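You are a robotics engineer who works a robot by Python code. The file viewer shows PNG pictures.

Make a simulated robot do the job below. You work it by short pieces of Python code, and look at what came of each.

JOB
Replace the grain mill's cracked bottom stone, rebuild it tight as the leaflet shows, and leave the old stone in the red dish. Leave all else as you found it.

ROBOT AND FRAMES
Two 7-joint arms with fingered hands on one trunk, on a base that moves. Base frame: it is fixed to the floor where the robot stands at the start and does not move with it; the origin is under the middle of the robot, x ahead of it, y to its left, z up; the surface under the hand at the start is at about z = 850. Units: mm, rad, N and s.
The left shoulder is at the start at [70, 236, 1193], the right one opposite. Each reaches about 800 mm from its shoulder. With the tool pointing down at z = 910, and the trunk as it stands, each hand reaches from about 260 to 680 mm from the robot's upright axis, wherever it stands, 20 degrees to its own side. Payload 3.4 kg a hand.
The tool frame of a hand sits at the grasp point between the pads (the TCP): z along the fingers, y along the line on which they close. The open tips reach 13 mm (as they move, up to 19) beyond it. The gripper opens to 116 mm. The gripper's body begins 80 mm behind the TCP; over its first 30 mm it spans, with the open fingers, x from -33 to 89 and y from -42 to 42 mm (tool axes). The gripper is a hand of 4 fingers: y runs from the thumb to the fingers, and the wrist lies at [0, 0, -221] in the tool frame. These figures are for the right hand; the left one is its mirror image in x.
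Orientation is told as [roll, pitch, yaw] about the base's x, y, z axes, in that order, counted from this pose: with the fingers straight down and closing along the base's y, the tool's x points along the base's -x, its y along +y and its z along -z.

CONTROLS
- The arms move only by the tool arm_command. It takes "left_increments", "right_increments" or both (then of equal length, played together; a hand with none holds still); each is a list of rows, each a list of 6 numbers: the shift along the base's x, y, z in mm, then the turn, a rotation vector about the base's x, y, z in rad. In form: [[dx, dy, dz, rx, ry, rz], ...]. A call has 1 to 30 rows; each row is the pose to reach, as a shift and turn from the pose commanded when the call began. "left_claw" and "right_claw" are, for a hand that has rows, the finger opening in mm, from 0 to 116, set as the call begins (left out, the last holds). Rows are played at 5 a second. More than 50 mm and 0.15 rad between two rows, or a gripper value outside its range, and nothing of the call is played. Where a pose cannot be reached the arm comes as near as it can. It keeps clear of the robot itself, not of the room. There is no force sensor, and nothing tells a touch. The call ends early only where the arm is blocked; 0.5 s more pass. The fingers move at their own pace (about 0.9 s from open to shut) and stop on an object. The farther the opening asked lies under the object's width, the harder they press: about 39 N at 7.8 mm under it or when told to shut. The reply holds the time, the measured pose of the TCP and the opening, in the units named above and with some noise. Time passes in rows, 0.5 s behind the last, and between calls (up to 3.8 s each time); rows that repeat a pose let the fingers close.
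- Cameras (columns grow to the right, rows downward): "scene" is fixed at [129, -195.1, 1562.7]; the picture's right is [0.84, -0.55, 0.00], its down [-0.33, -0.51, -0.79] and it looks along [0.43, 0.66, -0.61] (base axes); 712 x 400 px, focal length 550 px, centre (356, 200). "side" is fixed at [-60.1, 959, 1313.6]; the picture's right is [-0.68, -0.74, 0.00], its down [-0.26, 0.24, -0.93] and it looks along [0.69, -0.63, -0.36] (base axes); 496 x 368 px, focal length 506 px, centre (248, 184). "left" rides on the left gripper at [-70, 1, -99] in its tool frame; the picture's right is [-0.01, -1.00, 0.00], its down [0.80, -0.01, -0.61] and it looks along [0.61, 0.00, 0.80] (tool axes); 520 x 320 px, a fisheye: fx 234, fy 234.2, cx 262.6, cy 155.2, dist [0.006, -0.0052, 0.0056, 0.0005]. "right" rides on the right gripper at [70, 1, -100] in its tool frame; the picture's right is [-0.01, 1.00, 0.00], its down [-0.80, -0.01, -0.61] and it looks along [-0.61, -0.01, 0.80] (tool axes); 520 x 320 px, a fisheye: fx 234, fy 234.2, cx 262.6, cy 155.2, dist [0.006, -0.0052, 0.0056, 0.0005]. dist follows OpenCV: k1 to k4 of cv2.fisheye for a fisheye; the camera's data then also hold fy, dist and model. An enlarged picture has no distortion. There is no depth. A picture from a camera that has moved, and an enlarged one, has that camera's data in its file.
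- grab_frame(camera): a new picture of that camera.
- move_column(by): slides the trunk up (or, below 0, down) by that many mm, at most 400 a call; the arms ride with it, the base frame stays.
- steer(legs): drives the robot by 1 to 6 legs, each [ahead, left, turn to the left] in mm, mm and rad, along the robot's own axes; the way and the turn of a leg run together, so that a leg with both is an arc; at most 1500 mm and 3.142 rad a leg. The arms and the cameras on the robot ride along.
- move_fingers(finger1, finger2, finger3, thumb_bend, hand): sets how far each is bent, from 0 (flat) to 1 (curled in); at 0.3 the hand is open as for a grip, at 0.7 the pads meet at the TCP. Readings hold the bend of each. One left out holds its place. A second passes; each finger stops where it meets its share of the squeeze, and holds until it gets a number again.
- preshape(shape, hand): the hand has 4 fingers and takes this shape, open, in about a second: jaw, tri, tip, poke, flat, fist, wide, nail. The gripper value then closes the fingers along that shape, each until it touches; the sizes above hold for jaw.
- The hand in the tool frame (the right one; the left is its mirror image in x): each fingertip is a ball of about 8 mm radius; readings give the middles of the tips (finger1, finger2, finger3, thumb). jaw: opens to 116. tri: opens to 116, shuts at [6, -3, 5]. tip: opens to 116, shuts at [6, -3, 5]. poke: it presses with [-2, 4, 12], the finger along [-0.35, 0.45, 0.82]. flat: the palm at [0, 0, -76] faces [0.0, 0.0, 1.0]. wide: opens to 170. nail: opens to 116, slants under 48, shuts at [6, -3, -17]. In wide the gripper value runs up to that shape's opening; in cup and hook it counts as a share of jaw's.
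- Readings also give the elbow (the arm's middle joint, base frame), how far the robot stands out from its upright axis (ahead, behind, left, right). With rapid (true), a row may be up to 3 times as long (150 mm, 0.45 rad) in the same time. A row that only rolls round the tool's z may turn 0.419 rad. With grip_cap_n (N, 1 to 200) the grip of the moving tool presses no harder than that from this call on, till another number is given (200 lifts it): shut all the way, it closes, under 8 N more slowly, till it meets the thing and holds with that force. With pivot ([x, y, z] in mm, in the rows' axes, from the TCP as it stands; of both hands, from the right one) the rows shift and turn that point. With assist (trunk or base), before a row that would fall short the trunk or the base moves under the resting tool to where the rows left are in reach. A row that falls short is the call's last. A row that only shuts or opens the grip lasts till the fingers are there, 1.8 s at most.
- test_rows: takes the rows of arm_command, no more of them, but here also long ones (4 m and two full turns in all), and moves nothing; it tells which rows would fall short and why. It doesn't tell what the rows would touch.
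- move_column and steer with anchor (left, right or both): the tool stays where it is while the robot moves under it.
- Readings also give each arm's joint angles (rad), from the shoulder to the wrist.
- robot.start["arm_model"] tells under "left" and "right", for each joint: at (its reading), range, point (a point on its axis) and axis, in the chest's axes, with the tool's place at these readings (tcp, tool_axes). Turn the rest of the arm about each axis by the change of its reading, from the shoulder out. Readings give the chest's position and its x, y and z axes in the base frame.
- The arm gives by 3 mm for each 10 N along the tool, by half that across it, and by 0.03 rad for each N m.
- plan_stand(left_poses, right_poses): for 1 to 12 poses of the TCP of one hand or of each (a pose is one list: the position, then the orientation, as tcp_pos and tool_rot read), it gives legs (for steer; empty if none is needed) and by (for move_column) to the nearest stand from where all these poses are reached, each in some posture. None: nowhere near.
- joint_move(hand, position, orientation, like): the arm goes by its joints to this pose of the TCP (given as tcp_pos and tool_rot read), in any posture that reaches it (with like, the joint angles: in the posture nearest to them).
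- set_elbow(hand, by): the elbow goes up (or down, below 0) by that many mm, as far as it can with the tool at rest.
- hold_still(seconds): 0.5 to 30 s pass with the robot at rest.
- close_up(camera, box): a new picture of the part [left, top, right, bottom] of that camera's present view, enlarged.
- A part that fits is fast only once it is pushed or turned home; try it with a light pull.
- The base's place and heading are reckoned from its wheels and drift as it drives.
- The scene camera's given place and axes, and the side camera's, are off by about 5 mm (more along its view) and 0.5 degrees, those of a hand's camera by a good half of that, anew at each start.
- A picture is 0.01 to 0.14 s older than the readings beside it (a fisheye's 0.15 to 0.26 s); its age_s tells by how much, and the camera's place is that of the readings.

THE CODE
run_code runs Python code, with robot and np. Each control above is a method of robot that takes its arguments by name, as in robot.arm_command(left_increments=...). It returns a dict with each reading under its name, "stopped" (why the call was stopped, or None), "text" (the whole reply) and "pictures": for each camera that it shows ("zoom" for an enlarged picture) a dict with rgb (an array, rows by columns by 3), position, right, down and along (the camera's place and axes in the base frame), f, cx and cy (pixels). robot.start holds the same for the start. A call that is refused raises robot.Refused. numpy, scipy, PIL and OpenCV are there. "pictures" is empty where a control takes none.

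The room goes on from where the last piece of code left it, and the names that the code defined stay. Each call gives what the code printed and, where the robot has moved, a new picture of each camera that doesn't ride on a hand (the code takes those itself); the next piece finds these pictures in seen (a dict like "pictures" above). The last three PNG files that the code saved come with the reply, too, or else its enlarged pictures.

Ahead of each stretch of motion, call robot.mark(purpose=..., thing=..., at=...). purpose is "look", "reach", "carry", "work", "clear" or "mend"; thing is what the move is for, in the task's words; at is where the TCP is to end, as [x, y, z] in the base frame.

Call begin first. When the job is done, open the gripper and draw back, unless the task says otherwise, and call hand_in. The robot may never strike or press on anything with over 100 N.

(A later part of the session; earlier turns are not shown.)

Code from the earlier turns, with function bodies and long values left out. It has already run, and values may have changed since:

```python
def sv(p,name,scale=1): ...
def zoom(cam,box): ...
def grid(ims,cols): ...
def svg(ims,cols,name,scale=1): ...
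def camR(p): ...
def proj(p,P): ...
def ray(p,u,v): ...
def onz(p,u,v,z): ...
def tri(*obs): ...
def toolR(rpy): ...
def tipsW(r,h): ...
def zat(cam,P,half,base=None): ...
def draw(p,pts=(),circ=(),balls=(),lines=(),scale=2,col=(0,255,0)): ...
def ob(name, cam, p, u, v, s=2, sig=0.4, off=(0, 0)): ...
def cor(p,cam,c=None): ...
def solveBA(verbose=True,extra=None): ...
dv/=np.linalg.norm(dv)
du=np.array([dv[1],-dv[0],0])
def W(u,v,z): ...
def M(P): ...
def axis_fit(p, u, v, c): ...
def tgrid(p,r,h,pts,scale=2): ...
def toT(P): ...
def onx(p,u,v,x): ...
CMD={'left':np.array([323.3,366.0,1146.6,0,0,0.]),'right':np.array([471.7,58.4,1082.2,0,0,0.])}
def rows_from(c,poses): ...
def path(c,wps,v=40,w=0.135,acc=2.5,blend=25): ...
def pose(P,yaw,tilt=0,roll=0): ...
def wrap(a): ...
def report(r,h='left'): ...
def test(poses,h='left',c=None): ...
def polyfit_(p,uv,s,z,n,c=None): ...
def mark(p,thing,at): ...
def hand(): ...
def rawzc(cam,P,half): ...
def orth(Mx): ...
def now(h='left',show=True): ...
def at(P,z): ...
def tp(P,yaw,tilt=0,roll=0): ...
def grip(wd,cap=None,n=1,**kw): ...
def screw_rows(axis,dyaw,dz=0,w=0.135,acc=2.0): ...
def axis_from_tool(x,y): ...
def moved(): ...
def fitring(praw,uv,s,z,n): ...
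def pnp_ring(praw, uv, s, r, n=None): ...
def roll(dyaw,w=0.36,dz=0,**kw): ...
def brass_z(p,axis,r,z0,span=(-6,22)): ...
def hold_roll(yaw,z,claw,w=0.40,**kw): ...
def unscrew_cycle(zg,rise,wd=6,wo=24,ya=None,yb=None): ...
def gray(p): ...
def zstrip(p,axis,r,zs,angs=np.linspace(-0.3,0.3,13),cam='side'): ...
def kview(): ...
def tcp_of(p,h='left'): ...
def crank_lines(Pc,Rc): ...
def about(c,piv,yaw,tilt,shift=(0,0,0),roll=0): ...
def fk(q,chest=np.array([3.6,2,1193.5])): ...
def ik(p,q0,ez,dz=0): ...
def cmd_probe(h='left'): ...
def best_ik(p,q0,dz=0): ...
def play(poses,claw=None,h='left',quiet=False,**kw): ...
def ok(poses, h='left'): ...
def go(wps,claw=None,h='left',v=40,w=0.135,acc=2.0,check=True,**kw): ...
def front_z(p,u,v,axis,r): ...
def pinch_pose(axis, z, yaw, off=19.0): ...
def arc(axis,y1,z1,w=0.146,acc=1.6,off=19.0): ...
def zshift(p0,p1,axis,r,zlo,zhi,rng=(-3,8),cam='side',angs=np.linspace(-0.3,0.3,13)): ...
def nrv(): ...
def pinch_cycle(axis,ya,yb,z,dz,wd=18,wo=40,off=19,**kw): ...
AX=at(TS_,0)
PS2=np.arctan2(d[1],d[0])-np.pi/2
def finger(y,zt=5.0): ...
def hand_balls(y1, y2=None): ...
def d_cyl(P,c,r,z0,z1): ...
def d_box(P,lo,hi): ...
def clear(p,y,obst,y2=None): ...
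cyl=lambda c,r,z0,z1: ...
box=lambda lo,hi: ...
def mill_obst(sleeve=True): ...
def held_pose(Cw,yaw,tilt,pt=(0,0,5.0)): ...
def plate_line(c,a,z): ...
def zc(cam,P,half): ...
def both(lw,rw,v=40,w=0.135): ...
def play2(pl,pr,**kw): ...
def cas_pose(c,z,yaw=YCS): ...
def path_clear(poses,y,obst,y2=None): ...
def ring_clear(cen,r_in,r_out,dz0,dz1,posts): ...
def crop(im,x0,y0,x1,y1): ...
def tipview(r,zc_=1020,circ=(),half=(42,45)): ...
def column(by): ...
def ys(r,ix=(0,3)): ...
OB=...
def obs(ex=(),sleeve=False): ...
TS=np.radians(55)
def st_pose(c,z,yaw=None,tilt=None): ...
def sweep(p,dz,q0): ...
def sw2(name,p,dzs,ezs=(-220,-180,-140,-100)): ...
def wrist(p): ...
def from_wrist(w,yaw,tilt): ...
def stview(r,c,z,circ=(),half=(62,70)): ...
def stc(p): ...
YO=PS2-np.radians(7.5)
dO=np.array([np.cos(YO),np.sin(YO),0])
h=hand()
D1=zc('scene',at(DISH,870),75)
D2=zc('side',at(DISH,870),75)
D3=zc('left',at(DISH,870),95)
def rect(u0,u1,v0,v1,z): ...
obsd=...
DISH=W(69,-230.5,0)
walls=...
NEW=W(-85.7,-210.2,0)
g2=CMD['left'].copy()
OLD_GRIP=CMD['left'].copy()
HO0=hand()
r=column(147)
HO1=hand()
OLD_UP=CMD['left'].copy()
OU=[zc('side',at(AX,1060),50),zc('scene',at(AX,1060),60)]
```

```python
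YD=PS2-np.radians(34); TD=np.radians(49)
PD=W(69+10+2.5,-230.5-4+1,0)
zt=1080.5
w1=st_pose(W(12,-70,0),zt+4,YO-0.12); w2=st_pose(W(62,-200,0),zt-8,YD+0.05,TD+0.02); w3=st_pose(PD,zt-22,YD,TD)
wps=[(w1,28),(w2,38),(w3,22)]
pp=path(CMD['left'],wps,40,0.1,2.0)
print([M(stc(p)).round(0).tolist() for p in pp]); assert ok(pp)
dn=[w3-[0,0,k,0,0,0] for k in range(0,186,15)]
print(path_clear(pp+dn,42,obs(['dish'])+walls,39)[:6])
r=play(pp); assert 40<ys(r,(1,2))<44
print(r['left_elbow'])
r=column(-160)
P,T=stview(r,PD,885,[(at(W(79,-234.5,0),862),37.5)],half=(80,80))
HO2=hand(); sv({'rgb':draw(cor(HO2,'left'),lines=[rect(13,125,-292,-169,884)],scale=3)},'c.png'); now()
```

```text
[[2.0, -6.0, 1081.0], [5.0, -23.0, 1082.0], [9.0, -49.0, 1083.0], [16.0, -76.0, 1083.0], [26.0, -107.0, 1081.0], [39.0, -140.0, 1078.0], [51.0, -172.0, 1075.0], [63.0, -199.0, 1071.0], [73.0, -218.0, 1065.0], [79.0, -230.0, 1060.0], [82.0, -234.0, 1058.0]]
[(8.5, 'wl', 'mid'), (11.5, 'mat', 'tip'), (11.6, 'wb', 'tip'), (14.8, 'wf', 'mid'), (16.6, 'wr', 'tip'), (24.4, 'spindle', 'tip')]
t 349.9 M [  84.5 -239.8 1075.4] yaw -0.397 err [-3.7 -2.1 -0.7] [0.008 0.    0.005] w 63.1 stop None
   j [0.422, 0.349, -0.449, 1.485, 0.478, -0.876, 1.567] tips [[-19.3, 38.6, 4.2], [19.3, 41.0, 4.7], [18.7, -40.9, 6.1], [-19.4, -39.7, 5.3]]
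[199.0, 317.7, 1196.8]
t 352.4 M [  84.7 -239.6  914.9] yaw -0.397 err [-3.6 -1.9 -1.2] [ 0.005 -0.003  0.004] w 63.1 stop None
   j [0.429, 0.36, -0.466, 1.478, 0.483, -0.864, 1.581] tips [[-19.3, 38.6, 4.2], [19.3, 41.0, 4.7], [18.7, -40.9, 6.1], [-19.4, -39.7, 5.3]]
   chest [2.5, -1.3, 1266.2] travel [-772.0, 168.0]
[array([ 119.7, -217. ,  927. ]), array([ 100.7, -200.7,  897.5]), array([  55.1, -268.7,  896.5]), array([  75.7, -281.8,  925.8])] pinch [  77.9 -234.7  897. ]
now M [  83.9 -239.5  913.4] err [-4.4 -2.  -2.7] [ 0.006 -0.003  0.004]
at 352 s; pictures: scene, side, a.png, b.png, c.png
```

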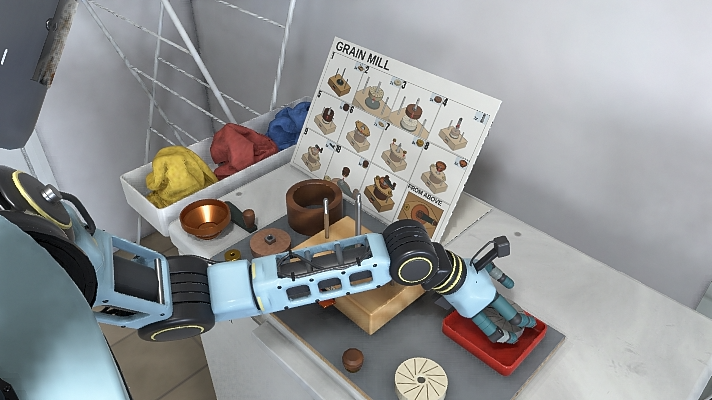

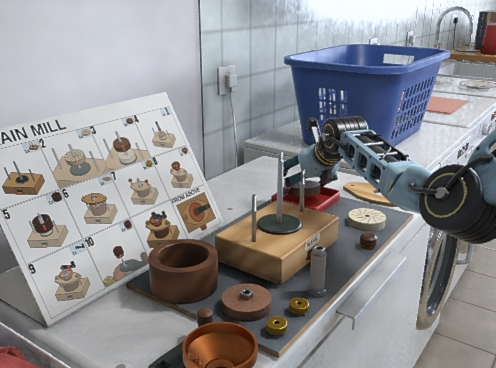

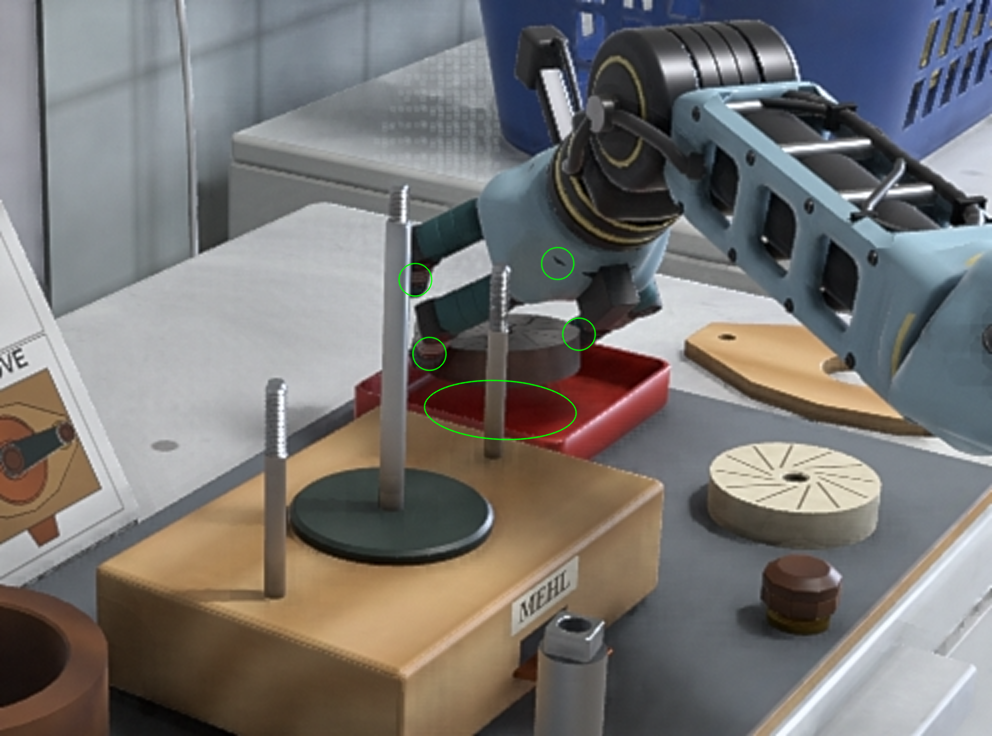

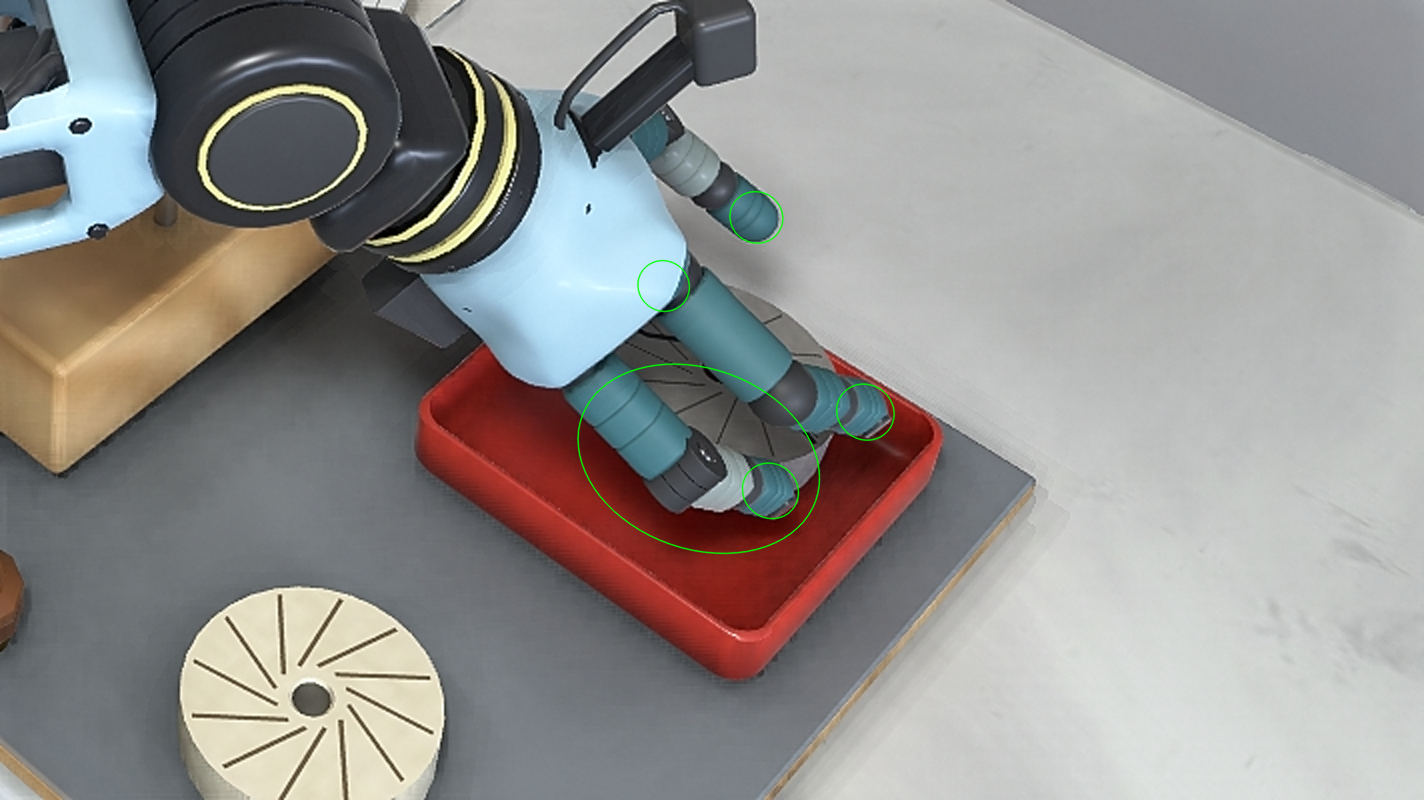

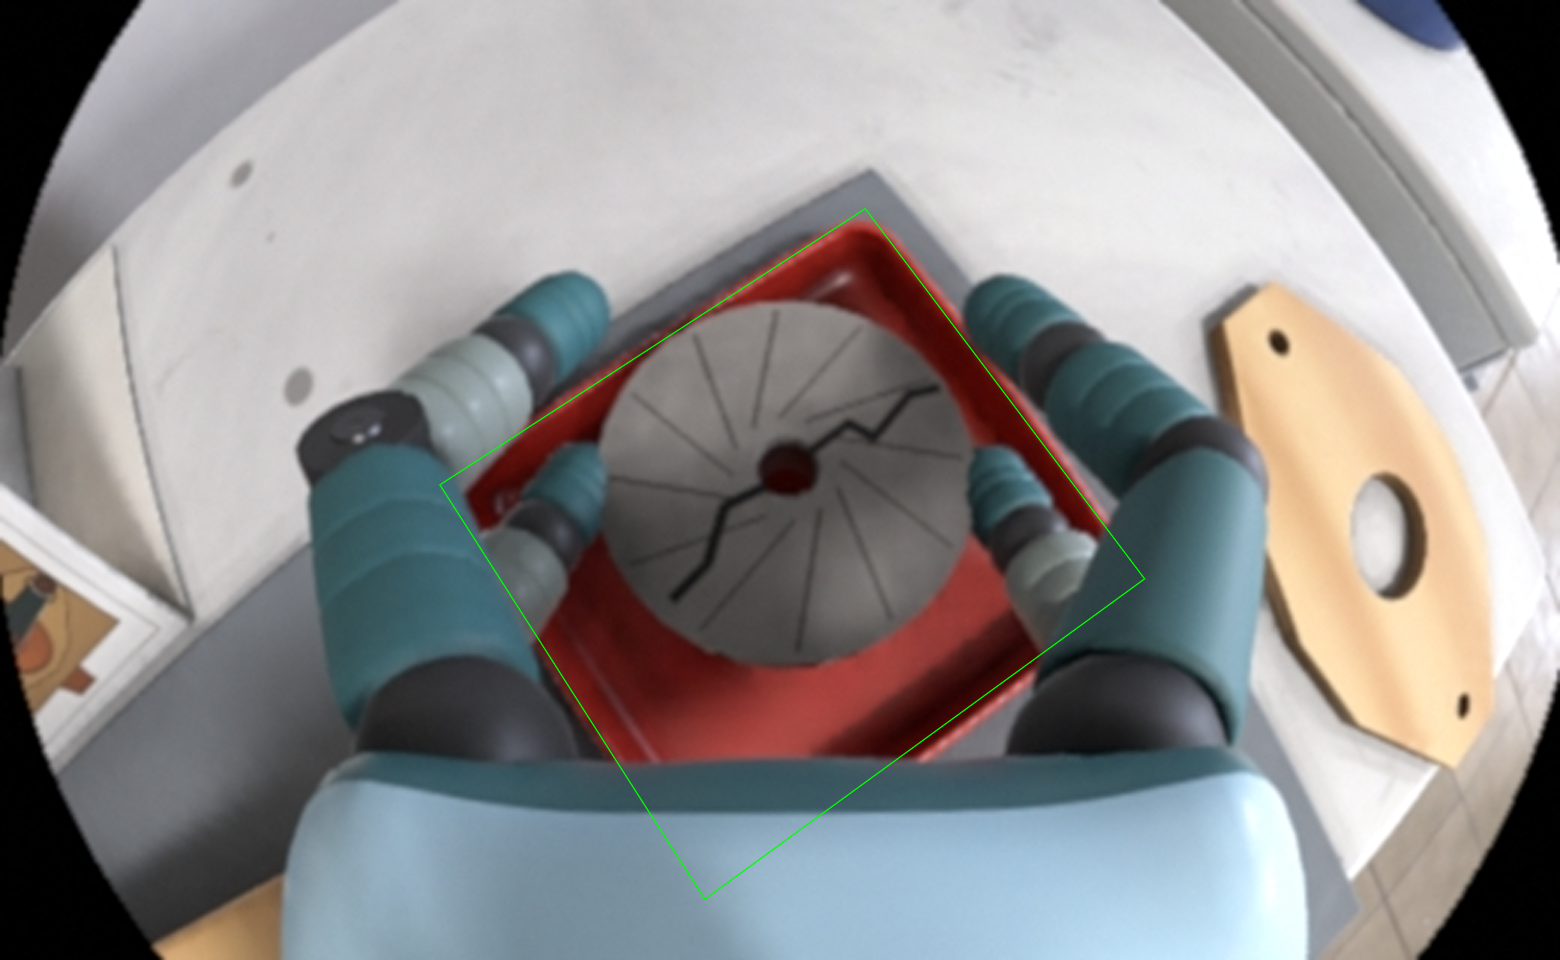

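```python
def phase(p,pts,s,z,c):
    Q=np.array([onz(p,x/s,y/s,z) for x,y in pts]); a=np.arctan2(Q[:,1]-c[1],Q[:,0]-c[0])
    return np.degrees(np.angle(np.mean(np.exp(12j*a)))/12), np.linalg.norm(Q[:,:2]-c[:2],axis=1).round(1)
hc=cor(h,'left'); co=onz(hc,787/3,467/3,939.6)
po,ro=phase(hc,[(867,320),(960,453),(950,543),(887,614),(795,645),(701,620),(628,556),(608,466),(634,382),(697,325)],3,939.6,co)
pn,rn=phase(D1,[(303,583),(368,588),(426,620),(463,670),(465,728),(433,778),(210,710),(212,653),(246,606),(244,764)],2,878.4,NEW)
print(po,ro,pn,rn)
rel_=np.degrees(YO)-po
print('yaw options rel. mill',[round(pn+rel_+30*k-np.degrees(PS2),1) for k in range(-3,1)])
```

```text
6.073402140546255 [36.1 33.9 34.  33.4 33.5 33.  34.4 34.7 35.7 36. ] 7.445342560009385 [34.9 34.8 34.7 35.2 34.7 34.4 34.8 34.7 35.  34.4]
yaw options rel. mill [np.float64(-96.1), np.float64(-66.1), np.float64(-36.1), np.float64(-6.1)]
at 352 s; pictures: none, as the robot has not moved
```

```python
rel=CMD['left'].copy(); rel[2]-=22.3; rel[:3]+=0.7*du
r=go([(rel,8)])
print(M((tipsW(r,'left')[1]+tipsW(r,'left')[2])/2).round(1))
HO3=hand()
YN=PS2-np.radians(36); dN=np.array([np.cos(YN),np.sin(YN),0])
comp=np.array([2.8,1.8,0])
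g=st_pose(NEW+comp+0.8*dN,872,YN)
w1=rel.copy(); w1[2]+=52
w2=st_pose(W(-20,-218,0),932,YN,TS-0.04); w3=st_pose(NEW+comp,905,YN)
wps=[(w1,22),(w2,36),(w3,28),(g,12)]
c0=CMD['left'].copy(); pp=[c0,c0,c0]+path(c0,wps,40,0.135,2.0)
OB['old']=cyl(W(79,-234.5,0),37.5,862,881)
print(len(pp),path_clear(pp[3:],50,obs(['dish'])+walls)[:7]); assert ok(pp)
sv({'rgb':grid([crop(draw(x,scale=3),300,150,1300,800) for x in (HO2,HO3)],2)},'c.png',0.8)
sv(zc('scene',at(PD,875),70),'b.png',2)
```

```text
t 353.7 M [  84.8 -239.   893.6] yaw -0.397 err [-4.3 -1.5 -0.2] [ 0.005 -0.004  0.006] w 62.8 stop None
   j [0.417, 0.344, -0.473, 1.419, 0.483, -0.798, 1.557] tips [[-19.3, 38.6, 4.2], [19.3, 41.0, 4.7], [18.7, -40.9, 6.1], [-19.4, -39.7, 5.3]]
[  78.  -234.1  875.7]
16 [(1.6, 'new', 'tip'), (1.9, 'old', 'tip'), (4.5, 'wb', 'tip'), (5.0, 'mat', 'tip'), (6.8, 'wl', 'mid'), (8.1, 'wr', 'tip'), (15.8, 'wf', 'mid')]
at 354 s; pictures: scene, side, c.png, b.png
```

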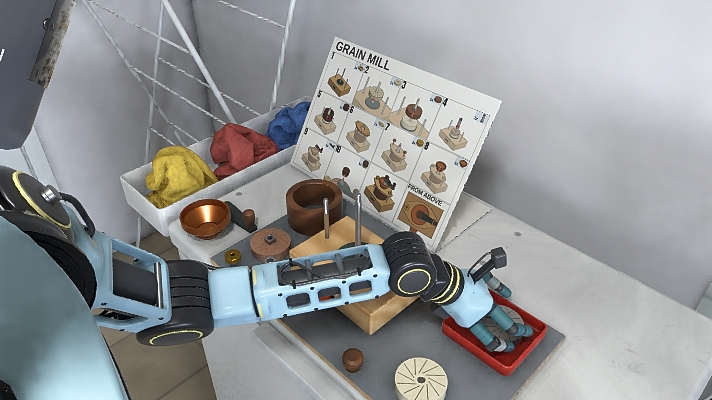

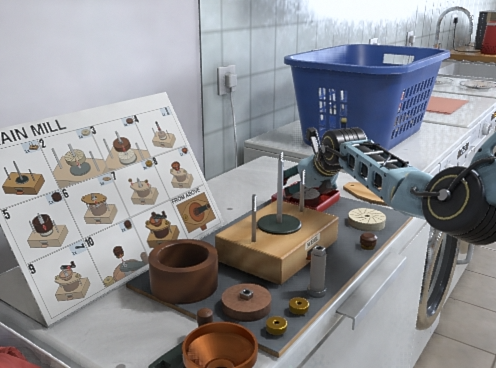

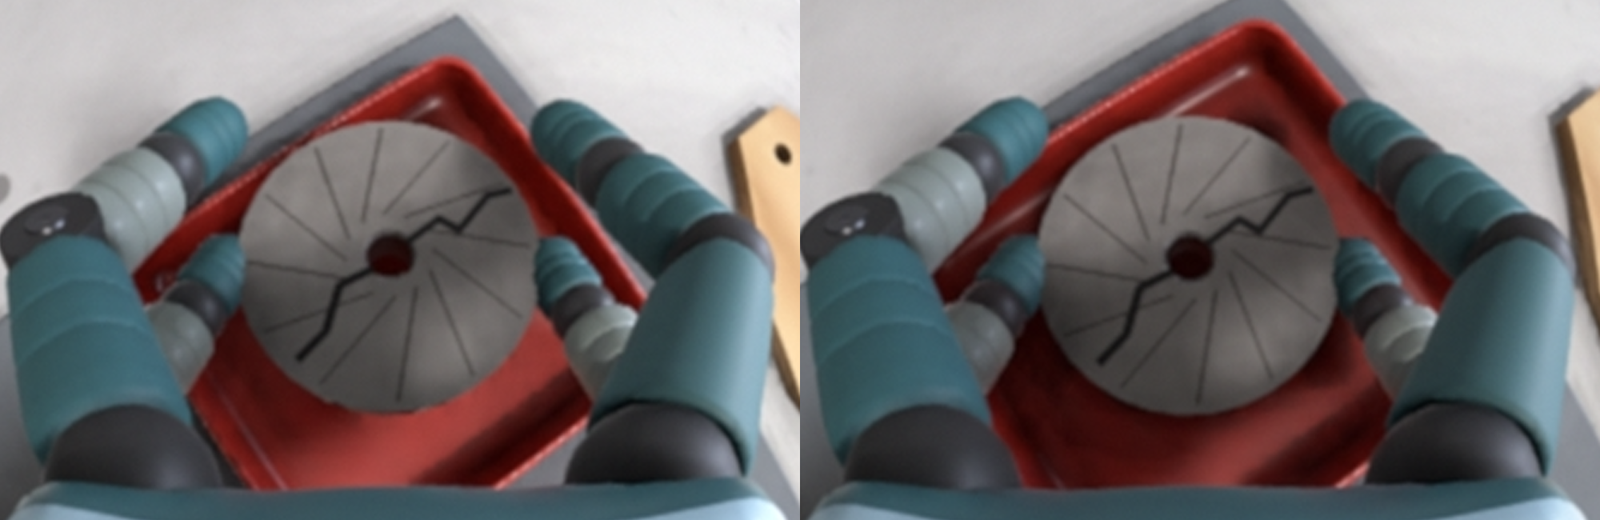

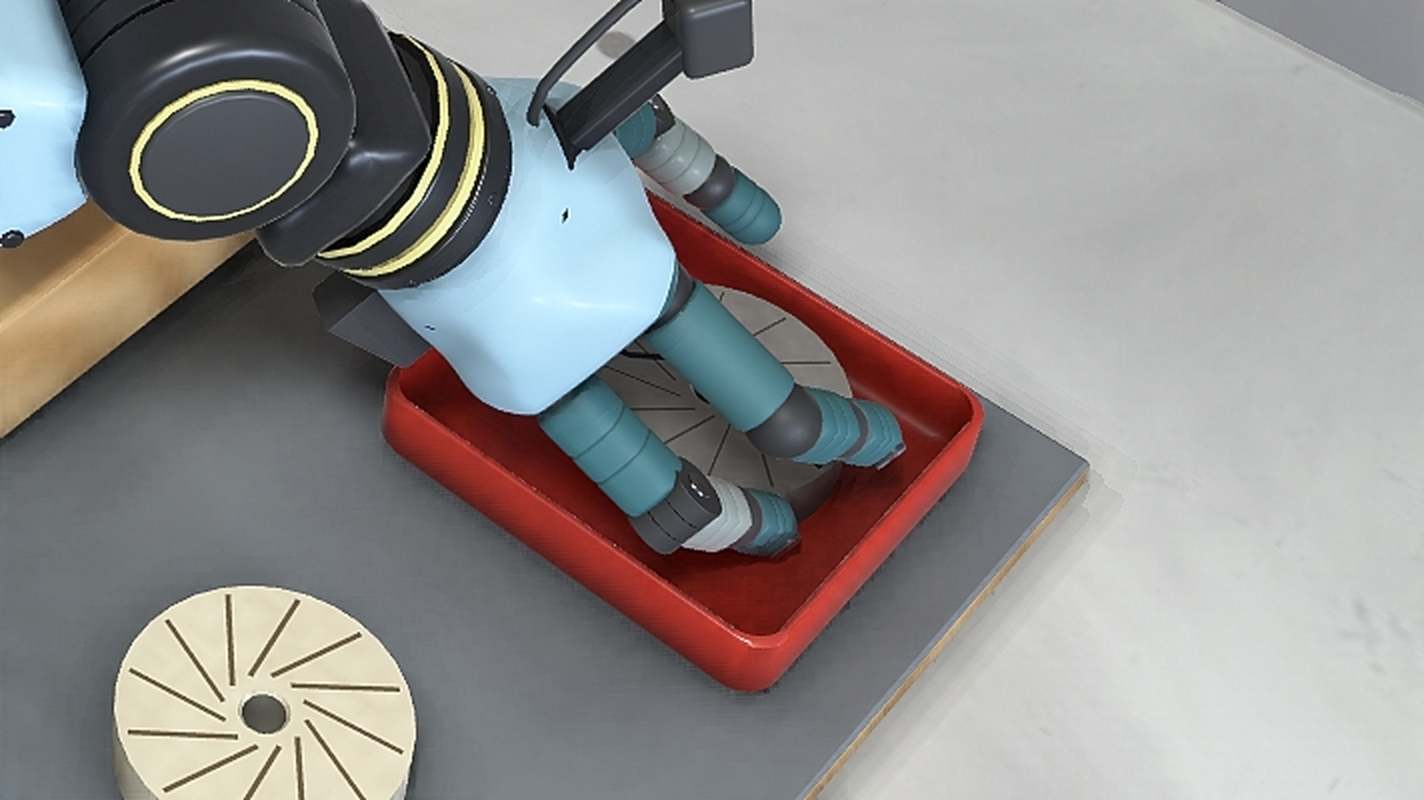

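```python
w3=st_pose(NEW+comp+0.8*dN,897,YN)
pp=[c0,c0,c0]+path(c0,[(w1,22),(w2,36),(w3,26)],40,0.135,2.0)
mark('clear','cracked bottom stone',w1)
mark('reach','new bottom stone',g)
r=play(pp,claw=83)
P,T=stview(r,NEW,880,[(at(NEW,878.4),37.5)],half=(80,80))
h=hand(); a=draw(cor(h,'left'),balls=[(t,8) for t in T],circ=[(at(NEW,878.4),37.5)],scale=3); sv({'rgb':a},'c.png'); now(); print(r['left_elbow'],M(NEW))
```

```text
t 358.5 M [ -78.2 -216.2  914.8] yaw -0.432 err [-1.1 -2.8 -0.6] [0.007 0.001 0.006] w 82.8 stop None
   j [-0.194, 0.538, -0.365, 2.133, 0.246, -0.771, 1.772] tips [[-19.1, 48.8, 5.0], [18.6, 49.0, 4.9], [19.5, -48.3, 4.9], [-18.2, -48.4, 5.1]]
[array([ -36.9, -186.2,  927.8]), array([ -54.2, -172.8,  897.1]), array([-112.8, -250.4,  895.7]), array([ -95.4, -263.8,  926.4])] pinch [ -83.5 -211.6  896.4]
now M [ -79.7 -214.8  914.9] err [-2.8 -1.9 -0.6] [ 0.008 -0.     0.006]
[50.0, 364.7, 1023.3] [ -85.7 -210.2    0. ]
at 359 s; pictures: scene, side, a.png, b.png, c.png
```

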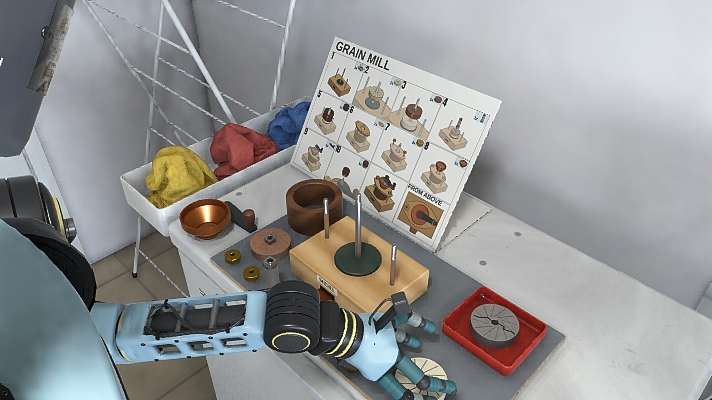

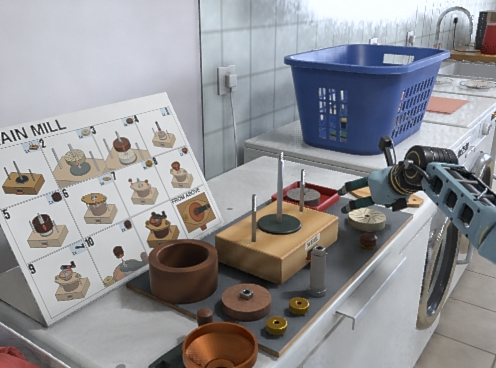

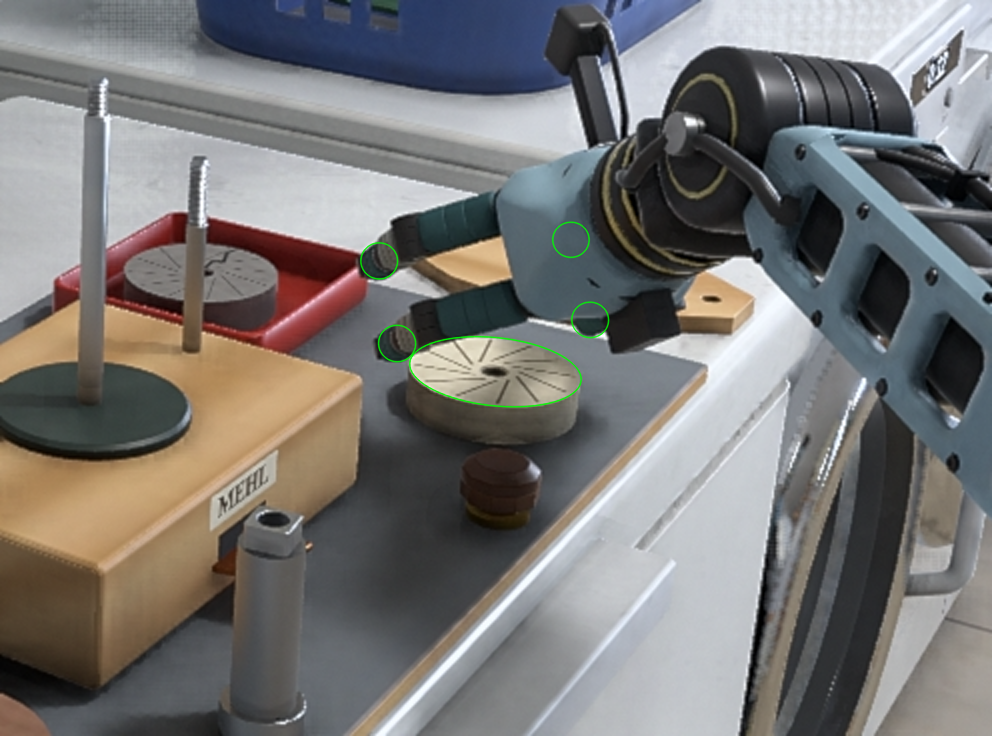

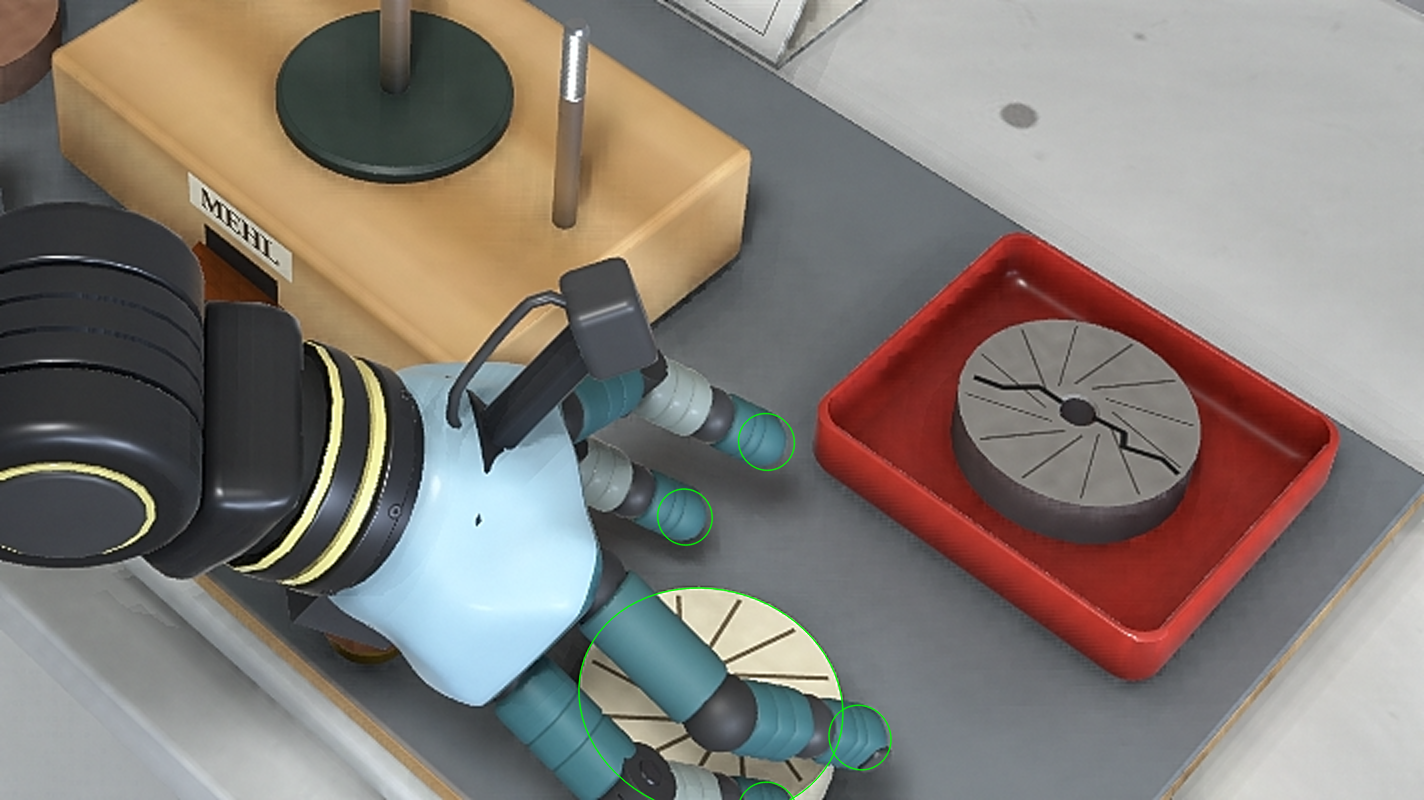

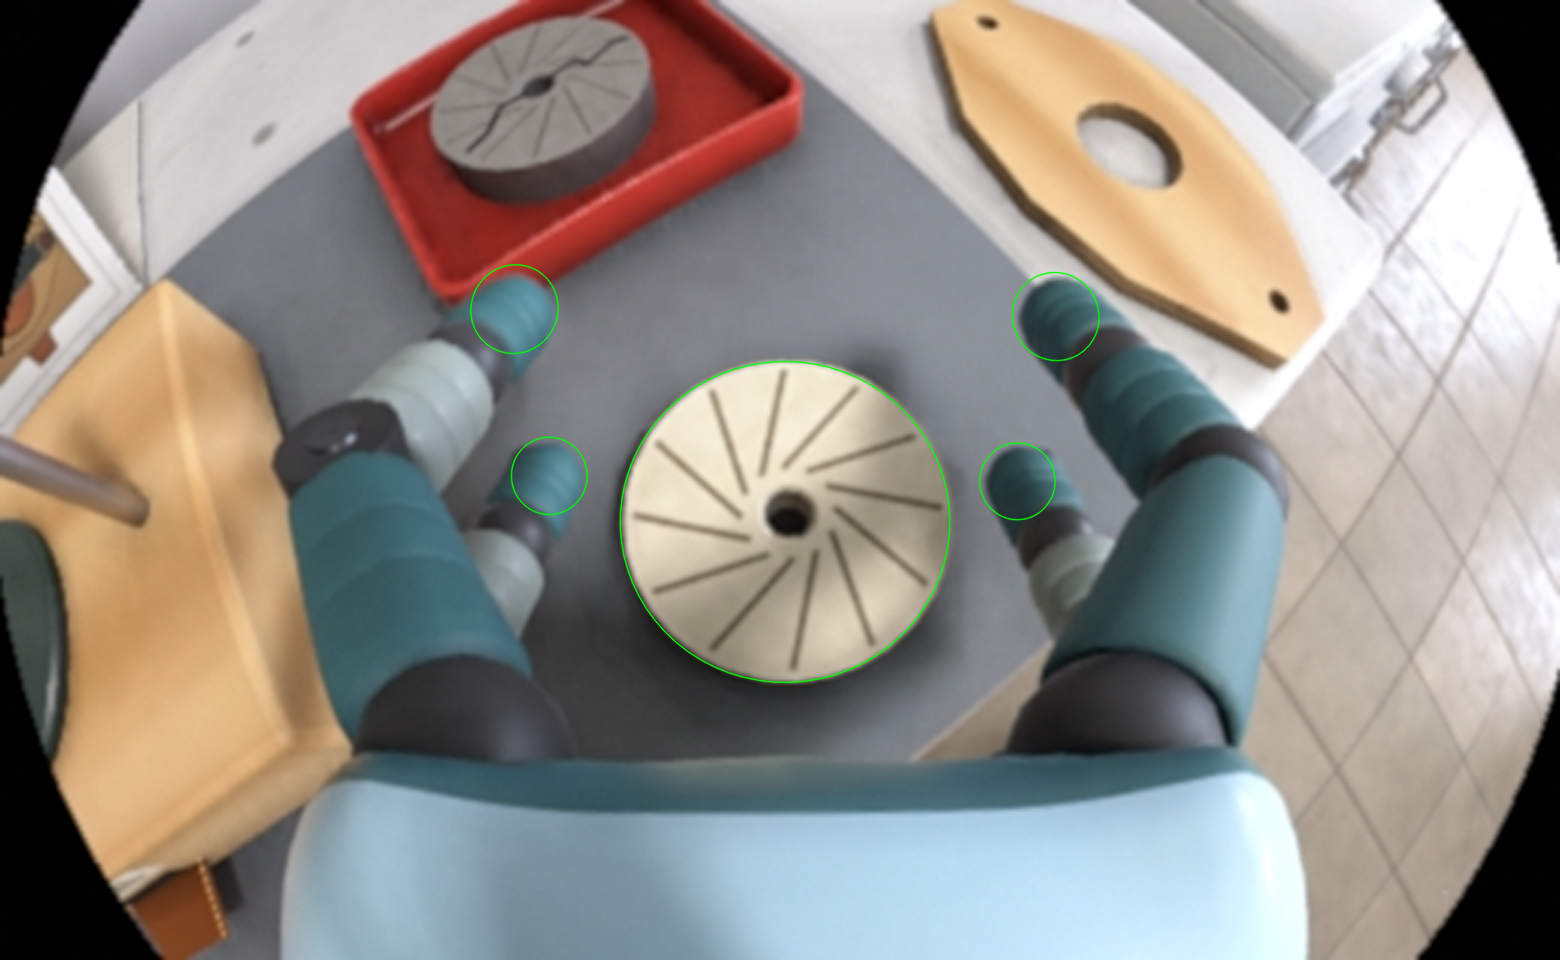

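```python
g=st_pose(NEW+comp+0.6*dN,871.3,YN)
r=go([(g,11)],claw=88)
hA=hand()
r=play([g]*6,claw=62,grip_cap_n=30)
print('half gap',ys(r,(1,2)))
HN0=hand()
sv({'rgb':grid([crop(draw(x,scale=3),400,200,1200,760) for x in (hA,HN0,HO0,HO1)],2)},'c.png',0.9); now()
```

```text
t 360.1 M [ -78.2 -212.4  888.3] yaw -0.432 err [-1.7  0.8 -1.4] [0.007 0.001 0.006] w 88.1 stop None
   j [-0.213, 0.524, -0.375, 2.061, 0.232, -0.688, 1.752] tips [[-19.4, 52.1, 6.2], [18.1, 51.9, 4.5], [19.2, -51.6, 4.5], [-19.0, -52.4, 5.4]]
t 362.9 M [ -78.2 -212.5  888.2] yaw -0.432 err [-1.7  0.7 -1.5] [0.006 0.    0.005] w 63.5 stop None
   j [-0.213, 0.524, -0.375, 2.061, 0.234, -0.688, 1.752] tips [[-18.2, 38.8, 5.5], [19.0, 42.2, 5.4], [18.7, -41.0, 4.6], [-19.3, -37.9, 4.0]]
half gap 41.6
now M [ -79.  -212.9  887.8] err [-2.4  0.1 -2. ] [0.007 0.    0.005]
at 363 s; pictures: scene, side, c.png
```

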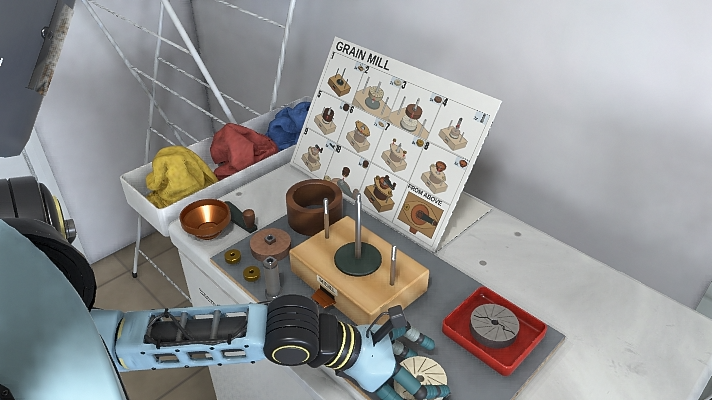

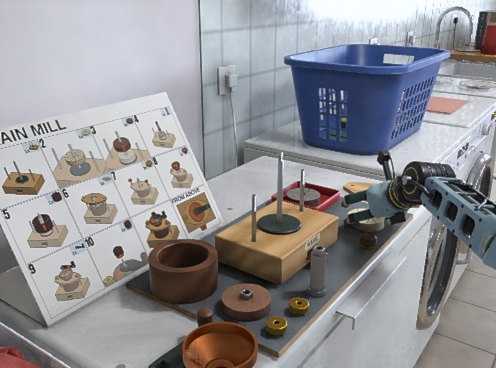

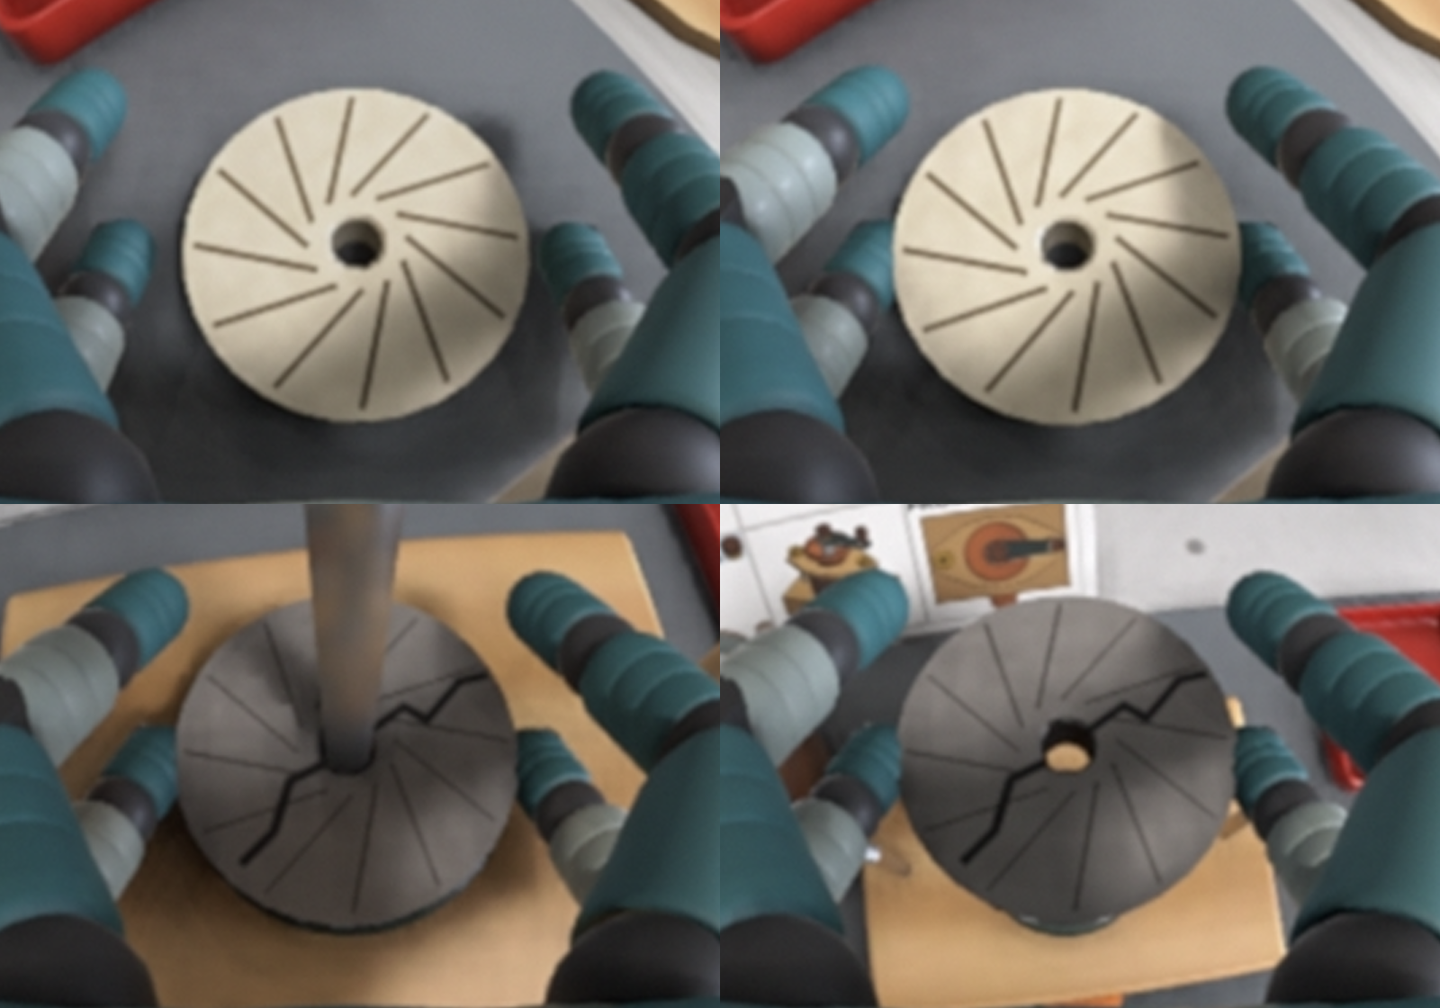

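```python
tgt=OLD_UP.copy(); tgt[2]-=7
mark('carry','new bottom stone',OLD_GRIP)
r=column(158)
assert 40<ys(r,(1,2))<44
w1=st_pose(W(-55,-125,0),1078,YN+0.2); w2=OLD_UP.copy(); w2[2]+=4; w2[:3]+=-8*dv-4*du
wps=[(w1,32),(w2,30),(tgt,8)]
pp=path(CMD['left'],wps,40,0.1,2.0)
print([M(stc(p)).round(0).tolist() for p in pp]); assert ok(pp)
r=play(pp)
HN1=hand()
NU=[zc('side',at(AX,1060),50),zc('scene',at(AX,1060),60)]
sv({'rgb':draw(NU[0],circ=[(at(AX,1060),37.5),(at(AX,1079),37.5)],scale=2)},'a.png'); sv({'rgb':draw(NU[1],circ=[(at(AX,1060),37.5),(at(AX,1079),37.5),(at(AX,1079),5.75)],scale=2)},'b.png')
sv({'rgb':grid([crop(draw(x,scale=3),400,200,1200,760) for x in (HN0,HN1)],2)},'c.png'); now(); print(r['left_elbow'])
```

```text
t 365.5 M [ -77.8 -214.  1046.1] yaw -0.432 err [-1.  -0.7 -1.6] [0.007 0.001 0.004] w 62.7 stop None
   j [-0.209, 0.529, -0.38, 2.063, 0.229, -0.689, 1.761] tips [[-18.2, 38.8, 5.5], [19.0, 42.2, 5.4], [18.7, -41.0, 4.6], [-19.3, -37.9, 4.0]]
   chest [3.4, -0.8, 1421.1] travel [-930.0, 10.0]
[[-80.0, -204.0, 1033.0], [-75.0, -186.0, 1043.0], [-67.0, -161.0, 1057.0], [-58.0, -136.0, 1070.0], [-49.0, -111.0, 1078.0], [-37.0, -85.0, 1080.0], [-26.0, -60.0, 1082.0], [-15.0, -34.0, 1083.0], [-5.0, -14.0, 1083.0], [-1.0, -4.0, 1079.0], [1.0, -1.0, 1075.0], [1.0, 0.0, 1074.0]]
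t 368.6 M [   5.3    0.8 1090.7] yaw 0.065 err [-3.   1.  -1.2] [0.007 0.001 0.004] w 62.9 stop None
   j [-0.305, 0.607, 0.094, 2.035, 0.307, -0.78, 1.936] tips [[-18.2, 38.8, 5.5], [18.9, 40.5, 4.9], [19.1, -41.4, 5.0], [-18.6, -40.0, 4.2]]
now M [   3.8   -0.6 1090.2] err [-4.2 -0.7 -1.7] [0.008 0.002 0.003]
[30.9, 395.6, 1201.2]
at 369 s; pictures: scene, side, a.png, b.png, c.png
```

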